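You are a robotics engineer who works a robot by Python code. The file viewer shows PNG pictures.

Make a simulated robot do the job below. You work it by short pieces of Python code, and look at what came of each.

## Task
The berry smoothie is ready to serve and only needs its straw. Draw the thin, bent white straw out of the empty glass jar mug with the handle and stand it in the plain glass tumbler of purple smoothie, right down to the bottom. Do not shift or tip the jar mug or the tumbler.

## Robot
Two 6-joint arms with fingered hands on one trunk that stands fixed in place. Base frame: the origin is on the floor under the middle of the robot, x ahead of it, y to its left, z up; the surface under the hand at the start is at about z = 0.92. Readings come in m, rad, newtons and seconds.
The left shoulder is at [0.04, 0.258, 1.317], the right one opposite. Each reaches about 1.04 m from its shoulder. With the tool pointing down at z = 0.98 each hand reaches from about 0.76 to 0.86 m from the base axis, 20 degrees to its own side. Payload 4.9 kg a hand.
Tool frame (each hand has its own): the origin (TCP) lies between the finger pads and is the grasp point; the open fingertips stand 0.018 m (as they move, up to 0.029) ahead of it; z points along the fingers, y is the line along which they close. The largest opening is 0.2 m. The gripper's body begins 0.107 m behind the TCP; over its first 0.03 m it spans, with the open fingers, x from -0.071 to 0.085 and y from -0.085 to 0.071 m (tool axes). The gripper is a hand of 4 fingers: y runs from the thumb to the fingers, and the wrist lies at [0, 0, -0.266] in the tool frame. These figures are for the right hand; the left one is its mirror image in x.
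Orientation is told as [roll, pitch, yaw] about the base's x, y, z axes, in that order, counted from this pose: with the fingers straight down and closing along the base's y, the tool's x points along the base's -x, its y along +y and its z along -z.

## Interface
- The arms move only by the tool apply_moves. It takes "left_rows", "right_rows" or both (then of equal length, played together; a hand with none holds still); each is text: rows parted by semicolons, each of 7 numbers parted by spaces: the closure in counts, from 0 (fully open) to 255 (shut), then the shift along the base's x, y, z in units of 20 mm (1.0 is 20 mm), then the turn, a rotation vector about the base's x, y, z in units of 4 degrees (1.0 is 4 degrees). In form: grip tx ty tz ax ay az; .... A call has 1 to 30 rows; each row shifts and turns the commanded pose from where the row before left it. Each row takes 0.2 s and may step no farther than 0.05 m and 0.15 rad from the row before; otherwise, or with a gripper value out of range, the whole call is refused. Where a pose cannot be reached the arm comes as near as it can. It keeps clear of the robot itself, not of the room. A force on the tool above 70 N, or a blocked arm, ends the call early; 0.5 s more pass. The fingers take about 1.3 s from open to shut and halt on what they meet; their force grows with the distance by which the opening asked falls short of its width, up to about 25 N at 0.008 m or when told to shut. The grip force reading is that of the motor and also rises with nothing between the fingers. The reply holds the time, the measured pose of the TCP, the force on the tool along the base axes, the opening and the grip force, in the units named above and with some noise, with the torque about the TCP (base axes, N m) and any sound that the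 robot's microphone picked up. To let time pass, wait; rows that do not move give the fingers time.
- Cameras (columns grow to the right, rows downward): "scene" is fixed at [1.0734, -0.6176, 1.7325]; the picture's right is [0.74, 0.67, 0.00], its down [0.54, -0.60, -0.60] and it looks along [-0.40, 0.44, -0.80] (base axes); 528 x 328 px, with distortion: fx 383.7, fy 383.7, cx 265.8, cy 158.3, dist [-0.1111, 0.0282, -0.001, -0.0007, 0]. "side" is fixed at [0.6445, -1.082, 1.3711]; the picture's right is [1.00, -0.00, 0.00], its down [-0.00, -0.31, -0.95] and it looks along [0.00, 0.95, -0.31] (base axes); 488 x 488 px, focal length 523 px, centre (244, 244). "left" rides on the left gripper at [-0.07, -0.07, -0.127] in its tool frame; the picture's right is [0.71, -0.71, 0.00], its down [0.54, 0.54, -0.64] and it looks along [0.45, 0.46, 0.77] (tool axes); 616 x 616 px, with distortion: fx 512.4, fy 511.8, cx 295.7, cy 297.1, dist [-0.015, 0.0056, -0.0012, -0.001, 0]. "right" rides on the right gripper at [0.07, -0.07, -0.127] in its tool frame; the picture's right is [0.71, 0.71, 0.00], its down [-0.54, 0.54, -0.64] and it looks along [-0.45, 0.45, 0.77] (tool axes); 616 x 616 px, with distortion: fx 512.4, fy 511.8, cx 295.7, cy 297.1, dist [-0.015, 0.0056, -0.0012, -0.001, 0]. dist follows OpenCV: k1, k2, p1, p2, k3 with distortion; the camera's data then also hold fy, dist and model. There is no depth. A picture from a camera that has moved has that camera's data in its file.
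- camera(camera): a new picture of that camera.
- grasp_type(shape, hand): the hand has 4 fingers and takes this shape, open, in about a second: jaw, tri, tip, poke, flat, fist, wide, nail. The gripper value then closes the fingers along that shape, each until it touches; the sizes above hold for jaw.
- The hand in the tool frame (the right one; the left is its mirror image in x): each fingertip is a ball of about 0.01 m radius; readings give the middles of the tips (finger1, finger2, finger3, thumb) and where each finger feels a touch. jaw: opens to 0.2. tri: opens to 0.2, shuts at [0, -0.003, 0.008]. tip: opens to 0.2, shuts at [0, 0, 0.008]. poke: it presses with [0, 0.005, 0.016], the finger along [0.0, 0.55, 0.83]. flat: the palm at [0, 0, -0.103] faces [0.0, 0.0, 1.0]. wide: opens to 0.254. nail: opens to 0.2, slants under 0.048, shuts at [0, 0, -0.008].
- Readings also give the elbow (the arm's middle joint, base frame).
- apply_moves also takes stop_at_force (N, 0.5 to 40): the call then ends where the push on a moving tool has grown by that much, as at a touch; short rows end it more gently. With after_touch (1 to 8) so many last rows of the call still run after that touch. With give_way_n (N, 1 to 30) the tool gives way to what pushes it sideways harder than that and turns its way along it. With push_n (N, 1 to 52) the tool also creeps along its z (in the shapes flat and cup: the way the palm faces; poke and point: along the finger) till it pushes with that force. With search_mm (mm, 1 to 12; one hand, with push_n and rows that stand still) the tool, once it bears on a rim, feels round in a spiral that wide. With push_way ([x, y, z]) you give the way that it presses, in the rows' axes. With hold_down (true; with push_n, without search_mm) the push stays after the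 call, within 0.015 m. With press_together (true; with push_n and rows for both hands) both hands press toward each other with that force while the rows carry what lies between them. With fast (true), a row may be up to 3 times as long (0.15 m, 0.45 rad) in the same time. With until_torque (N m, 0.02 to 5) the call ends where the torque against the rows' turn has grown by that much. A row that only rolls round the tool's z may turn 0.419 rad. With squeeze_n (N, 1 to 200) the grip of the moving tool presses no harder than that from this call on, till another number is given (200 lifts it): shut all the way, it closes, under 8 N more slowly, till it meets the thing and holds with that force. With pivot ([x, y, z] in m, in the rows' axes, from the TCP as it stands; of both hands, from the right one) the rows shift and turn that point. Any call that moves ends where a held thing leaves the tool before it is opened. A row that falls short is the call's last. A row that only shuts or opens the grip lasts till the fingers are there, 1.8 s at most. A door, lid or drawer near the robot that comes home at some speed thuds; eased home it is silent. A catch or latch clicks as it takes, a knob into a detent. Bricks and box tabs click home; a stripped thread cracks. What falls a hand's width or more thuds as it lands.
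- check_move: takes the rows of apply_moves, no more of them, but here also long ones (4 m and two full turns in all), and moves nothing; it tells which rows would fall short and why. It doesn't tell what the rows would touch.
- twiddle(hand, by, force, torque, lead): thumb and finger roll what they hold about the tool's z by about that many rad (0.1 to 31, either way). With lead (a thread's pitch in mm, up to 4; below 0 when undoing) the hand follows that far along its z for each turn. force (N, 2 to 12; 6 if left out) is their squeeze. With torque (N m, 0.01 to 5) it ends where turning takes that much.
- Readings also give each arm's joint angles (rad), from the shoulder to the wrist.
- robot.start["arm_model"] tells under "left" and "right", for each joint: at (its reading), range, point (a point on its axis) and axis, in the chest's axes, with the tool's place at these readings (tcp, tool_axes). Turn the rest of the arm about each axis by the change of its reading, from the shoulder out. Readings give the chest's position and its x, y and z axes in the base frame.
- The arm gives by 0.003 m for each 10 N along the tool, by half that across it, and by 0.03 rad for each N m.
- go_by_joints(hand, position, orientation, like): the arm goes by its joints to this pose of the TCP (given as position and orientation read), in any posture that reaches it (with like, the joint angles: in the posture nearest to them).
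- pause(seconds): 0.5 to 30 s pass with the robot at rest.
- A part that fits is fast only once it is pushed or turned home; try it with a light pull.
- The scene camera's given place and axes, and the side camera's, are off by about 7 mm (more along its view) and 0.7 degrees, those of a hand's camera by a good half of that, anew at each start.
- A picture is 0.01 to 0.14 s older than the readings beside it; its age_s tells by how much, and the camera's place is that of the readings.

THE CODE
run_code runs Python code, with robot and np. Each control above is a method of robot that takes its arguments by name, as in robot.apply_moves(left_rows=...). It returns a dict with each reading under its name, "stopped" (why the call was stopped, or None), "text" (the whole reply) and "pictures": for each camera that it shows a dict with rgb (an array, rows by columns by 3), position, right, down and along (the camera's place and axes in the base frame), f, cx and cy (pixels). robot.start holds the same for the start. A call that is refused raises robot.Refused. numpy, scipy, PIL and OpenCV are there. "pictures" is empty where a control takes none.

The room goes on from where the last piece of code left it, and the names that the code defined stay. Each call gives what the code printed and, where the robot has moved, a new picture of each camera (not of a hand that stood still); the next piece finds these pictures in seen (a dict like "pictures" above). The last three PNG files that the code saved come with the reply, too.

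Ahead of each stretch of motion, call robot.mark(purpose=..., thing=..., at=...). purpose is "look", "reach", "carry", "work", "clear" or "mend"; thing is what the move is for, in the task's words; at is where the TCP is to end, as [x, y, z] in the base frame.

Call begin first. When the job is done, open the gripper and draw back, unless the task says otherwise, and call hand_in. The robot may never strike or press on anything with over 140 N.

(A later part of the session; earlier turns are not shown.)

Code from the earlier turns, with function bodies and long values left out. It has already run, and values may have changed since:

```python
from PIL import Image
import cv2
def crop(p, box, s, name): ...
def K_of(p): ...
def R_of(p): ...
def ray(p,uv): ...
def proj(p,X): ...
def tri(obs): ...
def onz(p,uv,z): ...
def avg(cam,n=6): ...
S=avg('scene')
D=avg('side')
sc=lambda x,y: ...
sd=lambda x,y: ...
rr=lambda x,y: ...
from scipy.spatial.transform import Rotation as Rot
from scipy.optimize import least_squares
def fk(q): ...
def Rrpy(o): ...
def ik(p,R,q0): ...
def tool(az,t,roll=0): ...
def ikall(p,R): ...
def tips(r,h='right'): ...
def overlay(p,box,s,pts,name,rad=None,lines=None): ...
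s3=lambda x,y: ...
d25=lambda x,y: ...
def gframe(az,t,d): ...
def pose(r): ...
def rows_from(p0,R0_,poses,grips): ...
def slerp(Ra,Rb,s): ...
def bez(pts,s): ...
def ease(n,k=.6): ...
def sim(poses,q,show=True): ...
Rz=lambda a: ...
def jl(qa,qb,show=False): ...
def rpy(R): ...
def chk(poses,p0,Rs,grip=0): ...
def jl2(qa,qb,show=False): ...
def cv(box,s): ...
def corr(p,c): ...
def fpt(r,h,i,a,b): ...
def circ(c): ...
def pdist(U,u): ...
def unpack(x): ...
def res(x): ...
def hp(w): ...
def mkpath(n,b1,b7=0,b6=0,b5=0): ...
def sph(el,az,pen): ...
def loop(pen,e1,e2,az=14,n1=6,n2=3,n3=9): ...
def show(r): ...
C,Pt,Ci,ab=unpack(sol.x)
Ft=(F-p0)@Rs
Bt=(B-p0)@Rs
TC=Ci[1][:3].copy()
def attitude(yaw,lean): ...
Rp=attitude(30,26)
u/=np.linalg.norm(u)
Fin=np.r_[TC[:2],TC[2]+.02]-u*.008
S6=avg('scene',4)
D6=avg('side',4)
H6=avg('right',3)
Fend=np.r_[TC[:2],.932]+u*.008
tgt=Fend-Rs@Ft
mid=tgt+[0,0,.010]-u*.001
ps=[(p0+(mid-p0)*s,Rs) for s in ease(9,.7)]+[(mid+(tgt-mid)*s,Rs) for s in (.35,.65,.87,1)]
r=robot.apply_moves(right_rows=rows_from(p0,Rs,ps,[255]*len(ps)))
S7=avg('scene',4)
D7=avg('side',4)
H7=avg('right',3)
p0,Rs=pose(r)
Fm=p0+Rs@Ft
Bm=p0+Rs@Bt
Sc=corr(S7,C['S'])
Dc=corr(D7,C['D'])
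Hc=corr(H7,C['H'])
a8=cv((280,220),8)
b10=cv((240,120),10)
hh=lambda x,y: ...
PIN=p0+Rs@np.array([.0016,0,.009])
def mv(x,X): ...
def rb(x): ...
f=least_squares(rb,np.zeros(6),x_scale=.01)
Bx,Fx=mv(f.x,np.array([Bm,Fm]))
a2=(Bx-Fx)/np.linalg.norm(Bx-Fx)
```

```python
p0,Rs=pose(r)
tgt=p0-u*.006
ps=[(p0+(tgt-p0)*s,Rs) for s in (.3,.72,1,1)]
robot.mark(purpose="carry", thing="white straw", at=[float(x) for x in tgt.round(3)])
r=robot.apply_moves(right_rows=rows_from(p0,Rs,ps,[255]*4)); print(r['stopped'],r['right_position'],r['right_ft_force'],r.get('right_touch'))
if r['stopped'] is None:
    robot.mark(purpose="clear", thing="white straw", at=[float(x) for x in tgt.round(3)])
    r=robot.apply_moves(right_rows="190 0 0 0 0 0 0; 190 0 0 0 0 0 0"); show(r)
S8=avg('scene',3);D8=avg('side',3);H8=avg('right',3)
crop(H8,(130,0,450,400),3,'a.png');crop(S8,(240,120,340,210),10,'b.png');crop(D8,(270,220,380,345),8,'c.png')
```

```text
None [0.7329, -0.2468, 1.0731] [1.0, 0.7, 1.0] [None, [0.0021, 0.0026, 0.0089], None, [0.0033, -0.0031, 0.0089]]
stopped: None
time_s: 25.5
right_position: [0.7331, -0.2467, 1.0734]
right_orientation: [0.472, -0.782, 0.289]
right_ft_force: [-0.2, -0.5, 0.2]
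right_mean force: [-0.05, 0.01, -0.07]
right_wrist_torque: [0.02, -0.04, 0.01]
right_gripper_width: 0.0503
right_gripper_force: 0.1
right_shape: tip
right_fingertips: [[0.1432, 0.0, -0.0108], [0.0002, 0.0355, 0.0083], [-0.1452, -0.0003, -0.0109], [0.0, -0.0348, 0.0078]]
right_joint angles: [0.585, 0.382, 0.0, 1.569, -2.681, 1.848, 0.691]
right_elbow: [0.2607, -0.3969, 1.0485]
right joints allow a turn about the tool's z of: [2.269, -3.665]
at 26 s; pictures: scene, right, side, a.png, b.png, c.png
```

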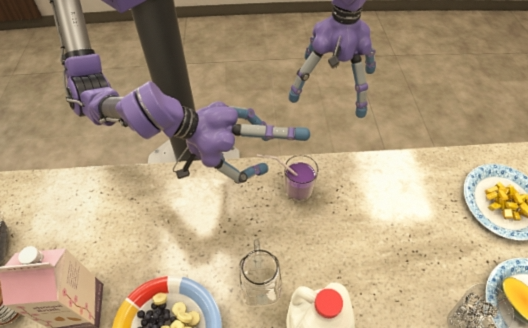

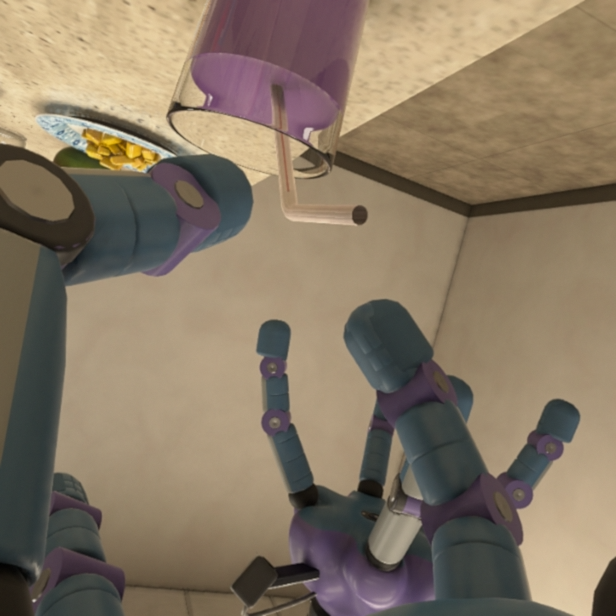

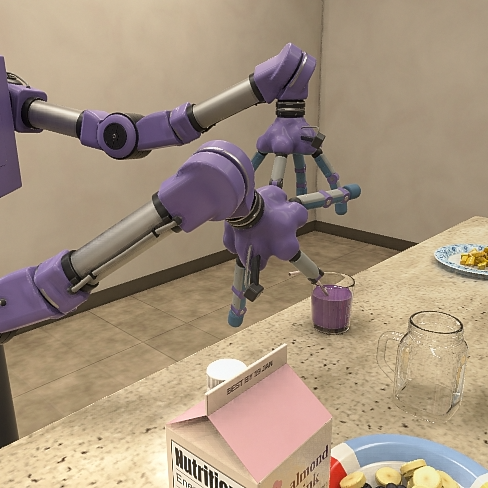

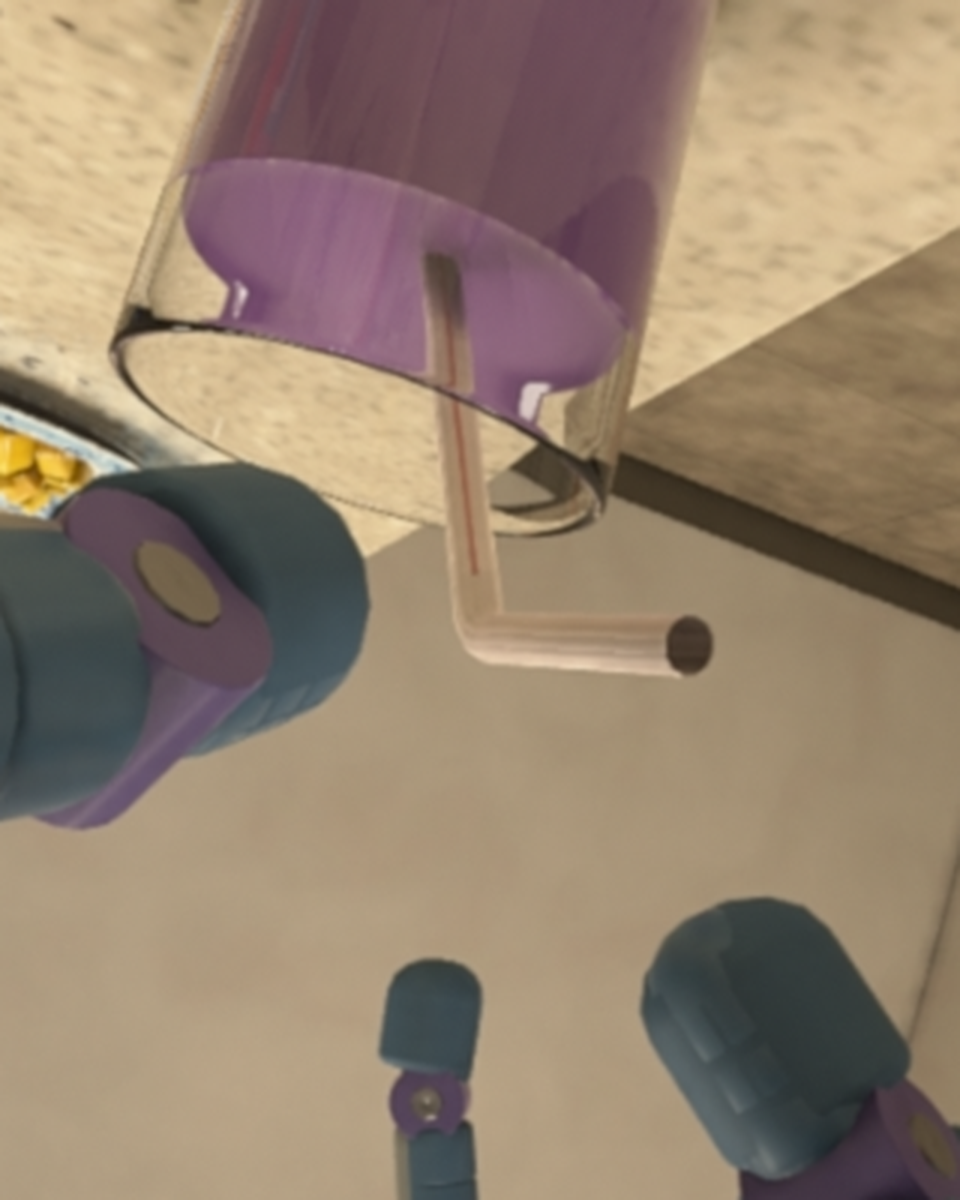

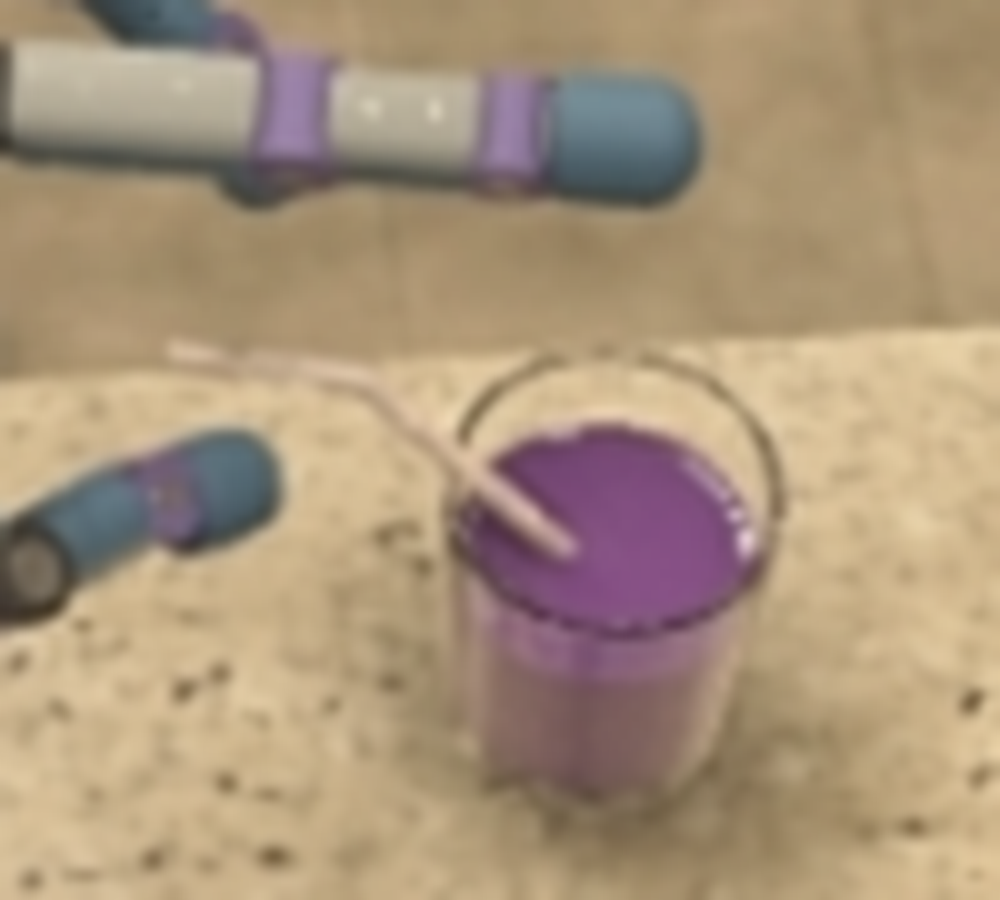

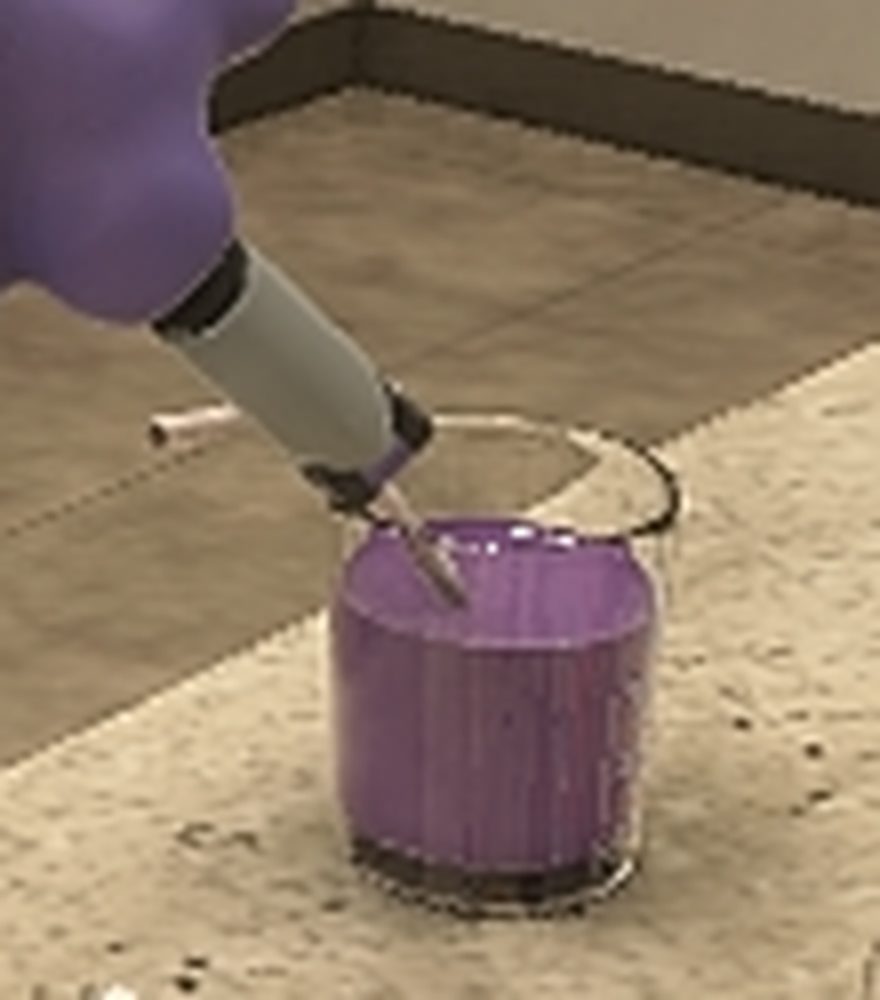

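```python
p0,Rs=pose(r)
tgt=p0-.12*Rs[:,2]+[0,0,.01]
ps=[(p0+(tgt-p0)*s,Rs) for s in ease(8,.7)]
print(chk(ps,p0,Rs).split('\n')[0]); sim(ps[-1:],np.array(r['right_joint angles']))
robot.mark(purpose="clear", thing="white straw", at=[float(x) for x in tgt.round(3)])
r=robot.apply_moves(right_rows=rows_from(p0,Rs,ps,[165,135,105,75,45,15,0,0])); show(r)
S9=avg('scene',4);D9=avg('side',4);H9=avg('right',3)
overlay(corr(S9,C['S']),(225,130,340,315),6,[],'a.png',lines=[circ(Ci[0]),circ(Ci[1])])
overlay(corr(D9,C['D']),(275,245,480,430),5,[],'b.png',lines=[circ(Ci[0]),circ(Ci[1])])
crop(H9,(150,0,400,160),5,'c.png')
```

```text
every row is in reach
[ 0.676 -0.32   1.159] q [ 0.58  0.69  1.7  -2.39  1.89  0.8 ] e0.000 elb [ 0.23 -0.5   1.1 ] wr [ 0.55 -0.48  1.33] low [ 0.58 -0.35  1.07] up [ 0.77 -0.3   1.26] cam [ 0.61 -0.47  1.17]
stopped: None
time_s: 27.6
right_position: [0.679, -0.3198, 1.1585]
right_orientation: [0.472, -0.783, 0.289]
right_ft_force: [0.2, -0.3, 0.0]
right_wrist_torque: [0.02, -0.03, 0.01]
right_gripper_width: 0.1966
right_gripper_force: 0.0
right_shape: tip
right_fingertips: [[0.146, -0.0002, -0.0128], [0.0002, 0.1096, 0.0079], [-0.1442, -0.0002, -0.0122], [-0.0004, -0.1097, 0.0077]]
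right_joint angles: [0.588, 0.684, 0.0, 1.691, -2.403, 1.888, 0.791]
right_elbow: [0.2266, -0.4918, 1.092]
right joints allow a turn about the tool's z of: [2.094, -3.665]
at 28 s; pictures: scene, right, side, a.png, b.png, c.png
```

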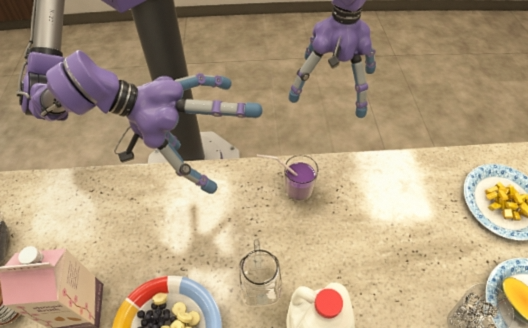

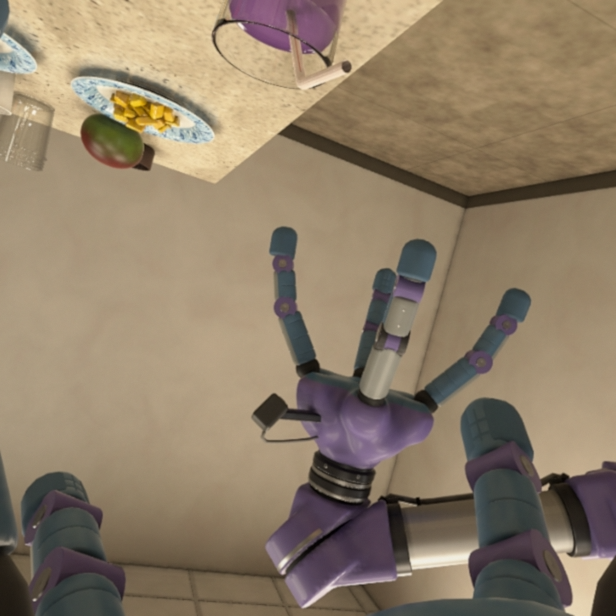

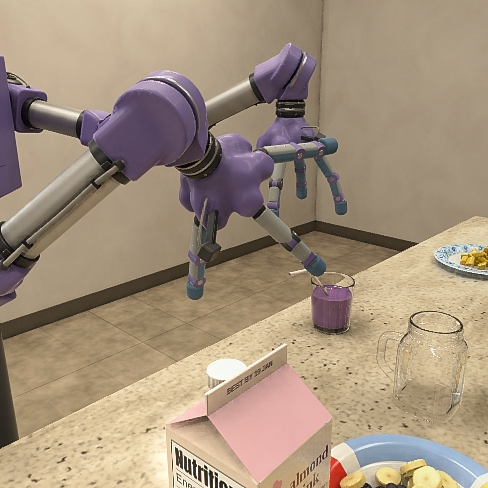

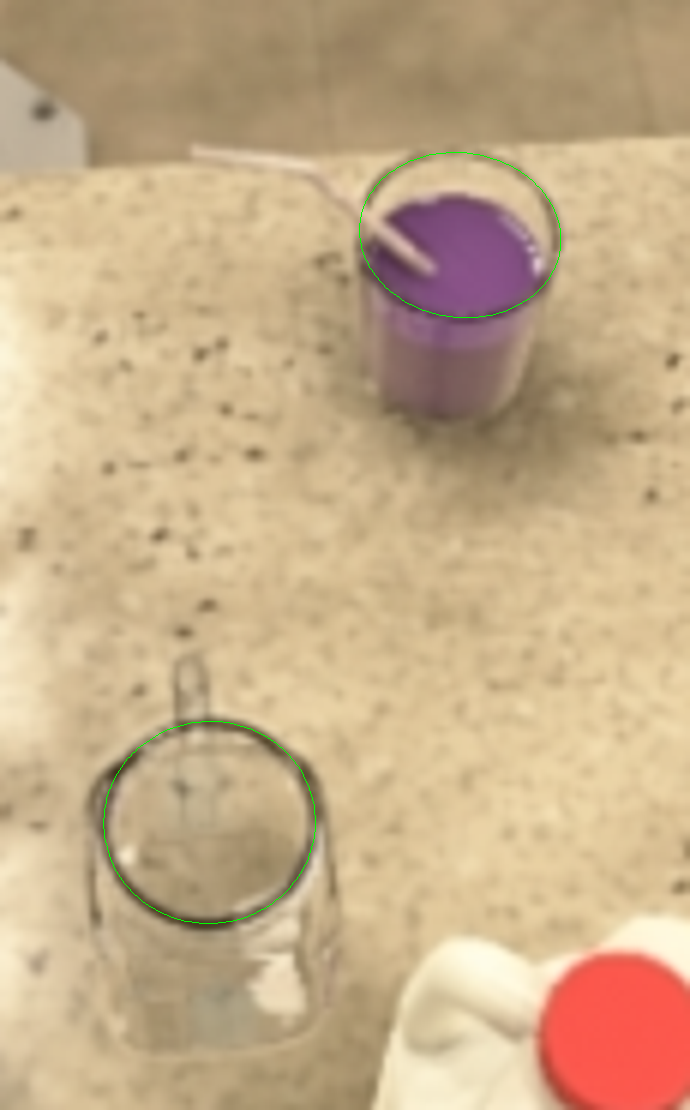

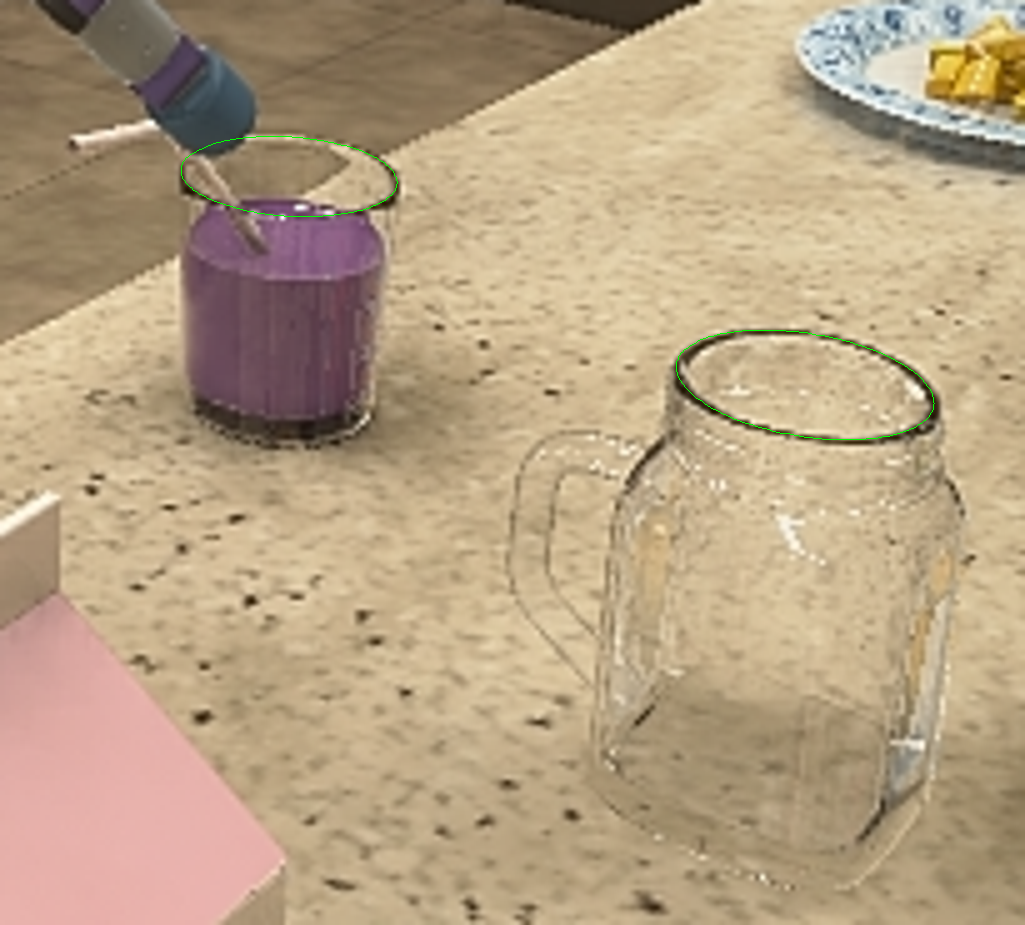

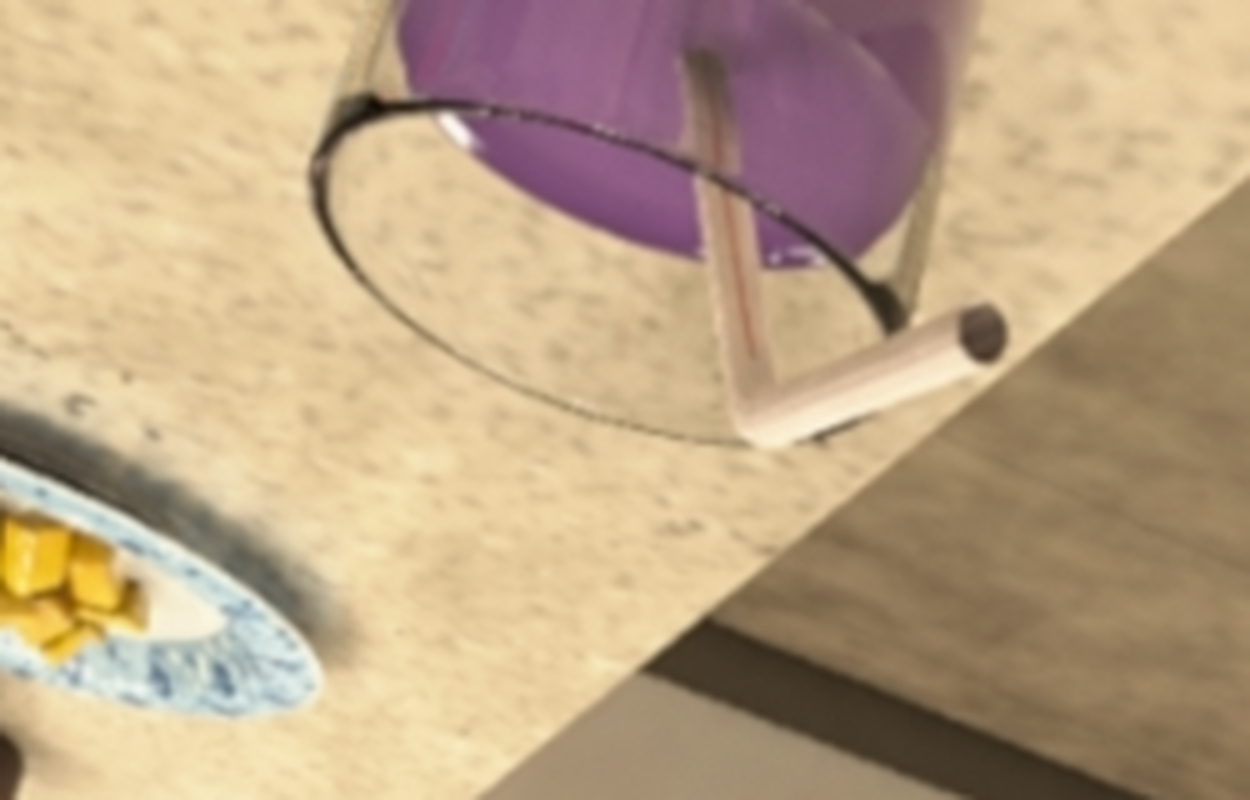

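```python
Sc=corr(S9,C['S']);Dc=corr(D9,C['D']);Hc=corr(H9,C['H']);H8c=corr(H8,C['H'])
s6=cv((225,130),6);d5=cv((275,245),5);h5=cv((150,0),5);h3=cv((130,0),3)
Bf,e1=tri([(Sc,s6(316,170)),(Hc,h5(760,420)),(H8c,h3(482,635))])
Lf,e2=tri([(Sc,s6(432,270)),(Dc,d5(262,249)),(Hc,h5(704,55)),(H8c,h3(440,258))])
a=(Bf-Lf)/np.linalg.norm(Bf-Lf);Ff=Bf-a*.1427
print('bend',Bf,e1,'surface',Lf,e2,'lean',np.degrees(np.arccos(a[2])),'foot',Ff,'r',np.linalg.norm((Ff-TC)[:2]))
r=robot.pause(seconds=2); H10=avg('right',3); print(r['stopped'],[l for l in r['text'].split('\n') if 'sound' in l])
A=cv2.cvtColor(H9['rgb'][:110,270:370],cv2.COLOR_RGB2GRAY).astype(np.float32);B_=cv2.cvtColor(H10['rgb'][:110,270:370],cv2.COLOR_RGB2GRAY).astype(np.float32)
Image.fromarray(np.concatenate([H9['rgb'][:110,200:370],H10['rgb'][:110,200:370]],1)).resize((1360,440),Image.BICUBIC).save('a.png')
for nm,(p,q_,box) in {'tumbler':(D,D9,(312,300,355,338)),'jar':(D,D9,(375,330,405,385)),'carton':(D,D9,(165,345,335,470)),'jug':(S,S9,(285,283,360,328))}.items():
    f=lambda z:cv2.cvtColor(z['rgb'][box[1]:box[3],box[0]:box[2]],cv2.COLOR_RGB2GRAY).astype(np.float32)
    print(nm,np.round(cv2.phaseCorrelate(f(p),f(q_))[0],2))
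```

```text
bend [ 0.758  -0.2234  1.0468] [0.0013, 0.0017, 0.0005] surface [ 0.7963 -0.1955  0.9871] [0.0013, 0.0007, 0.0016, 0.0007] lean 38.42711078798994 foot [ 0.8297 -0.1712  0.935 ] r 0.03219147896769837
None []
tumbler [0.34 0.1 ]
jar [-0.02  0.13]
carton [0.01 0.52]
jug [0.56 0.52]
at 30 s; pictures: scene, side, a.png
```

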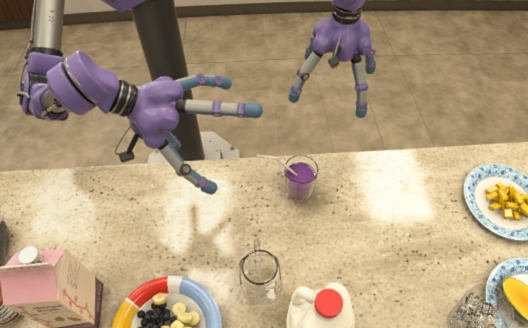

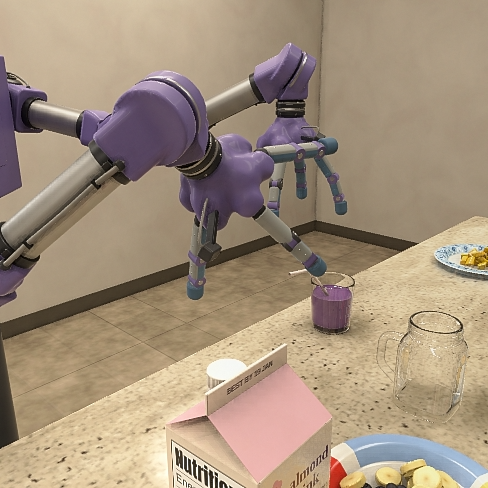

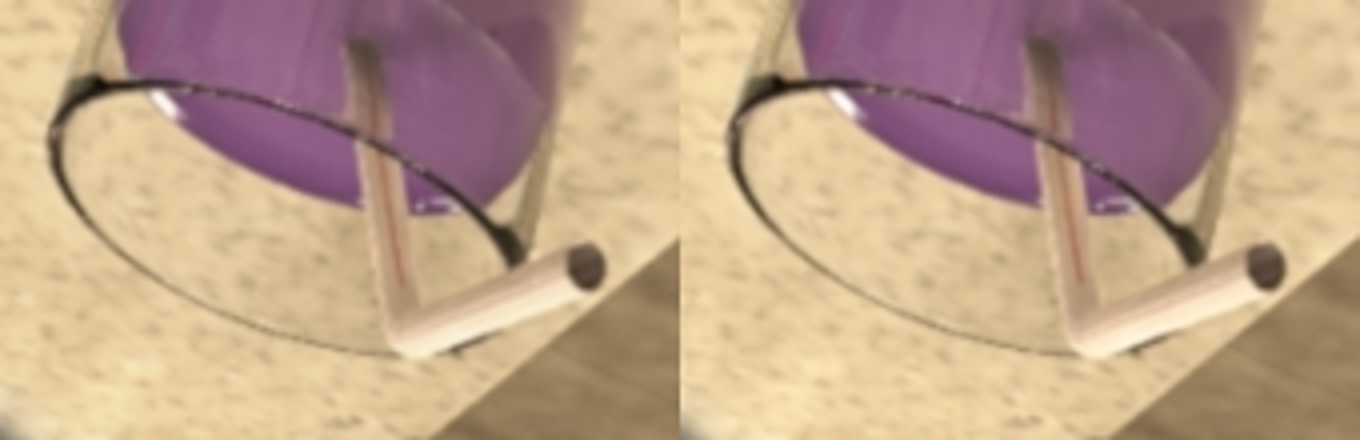

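Request:
hand_in()

```text
Handed in.
```

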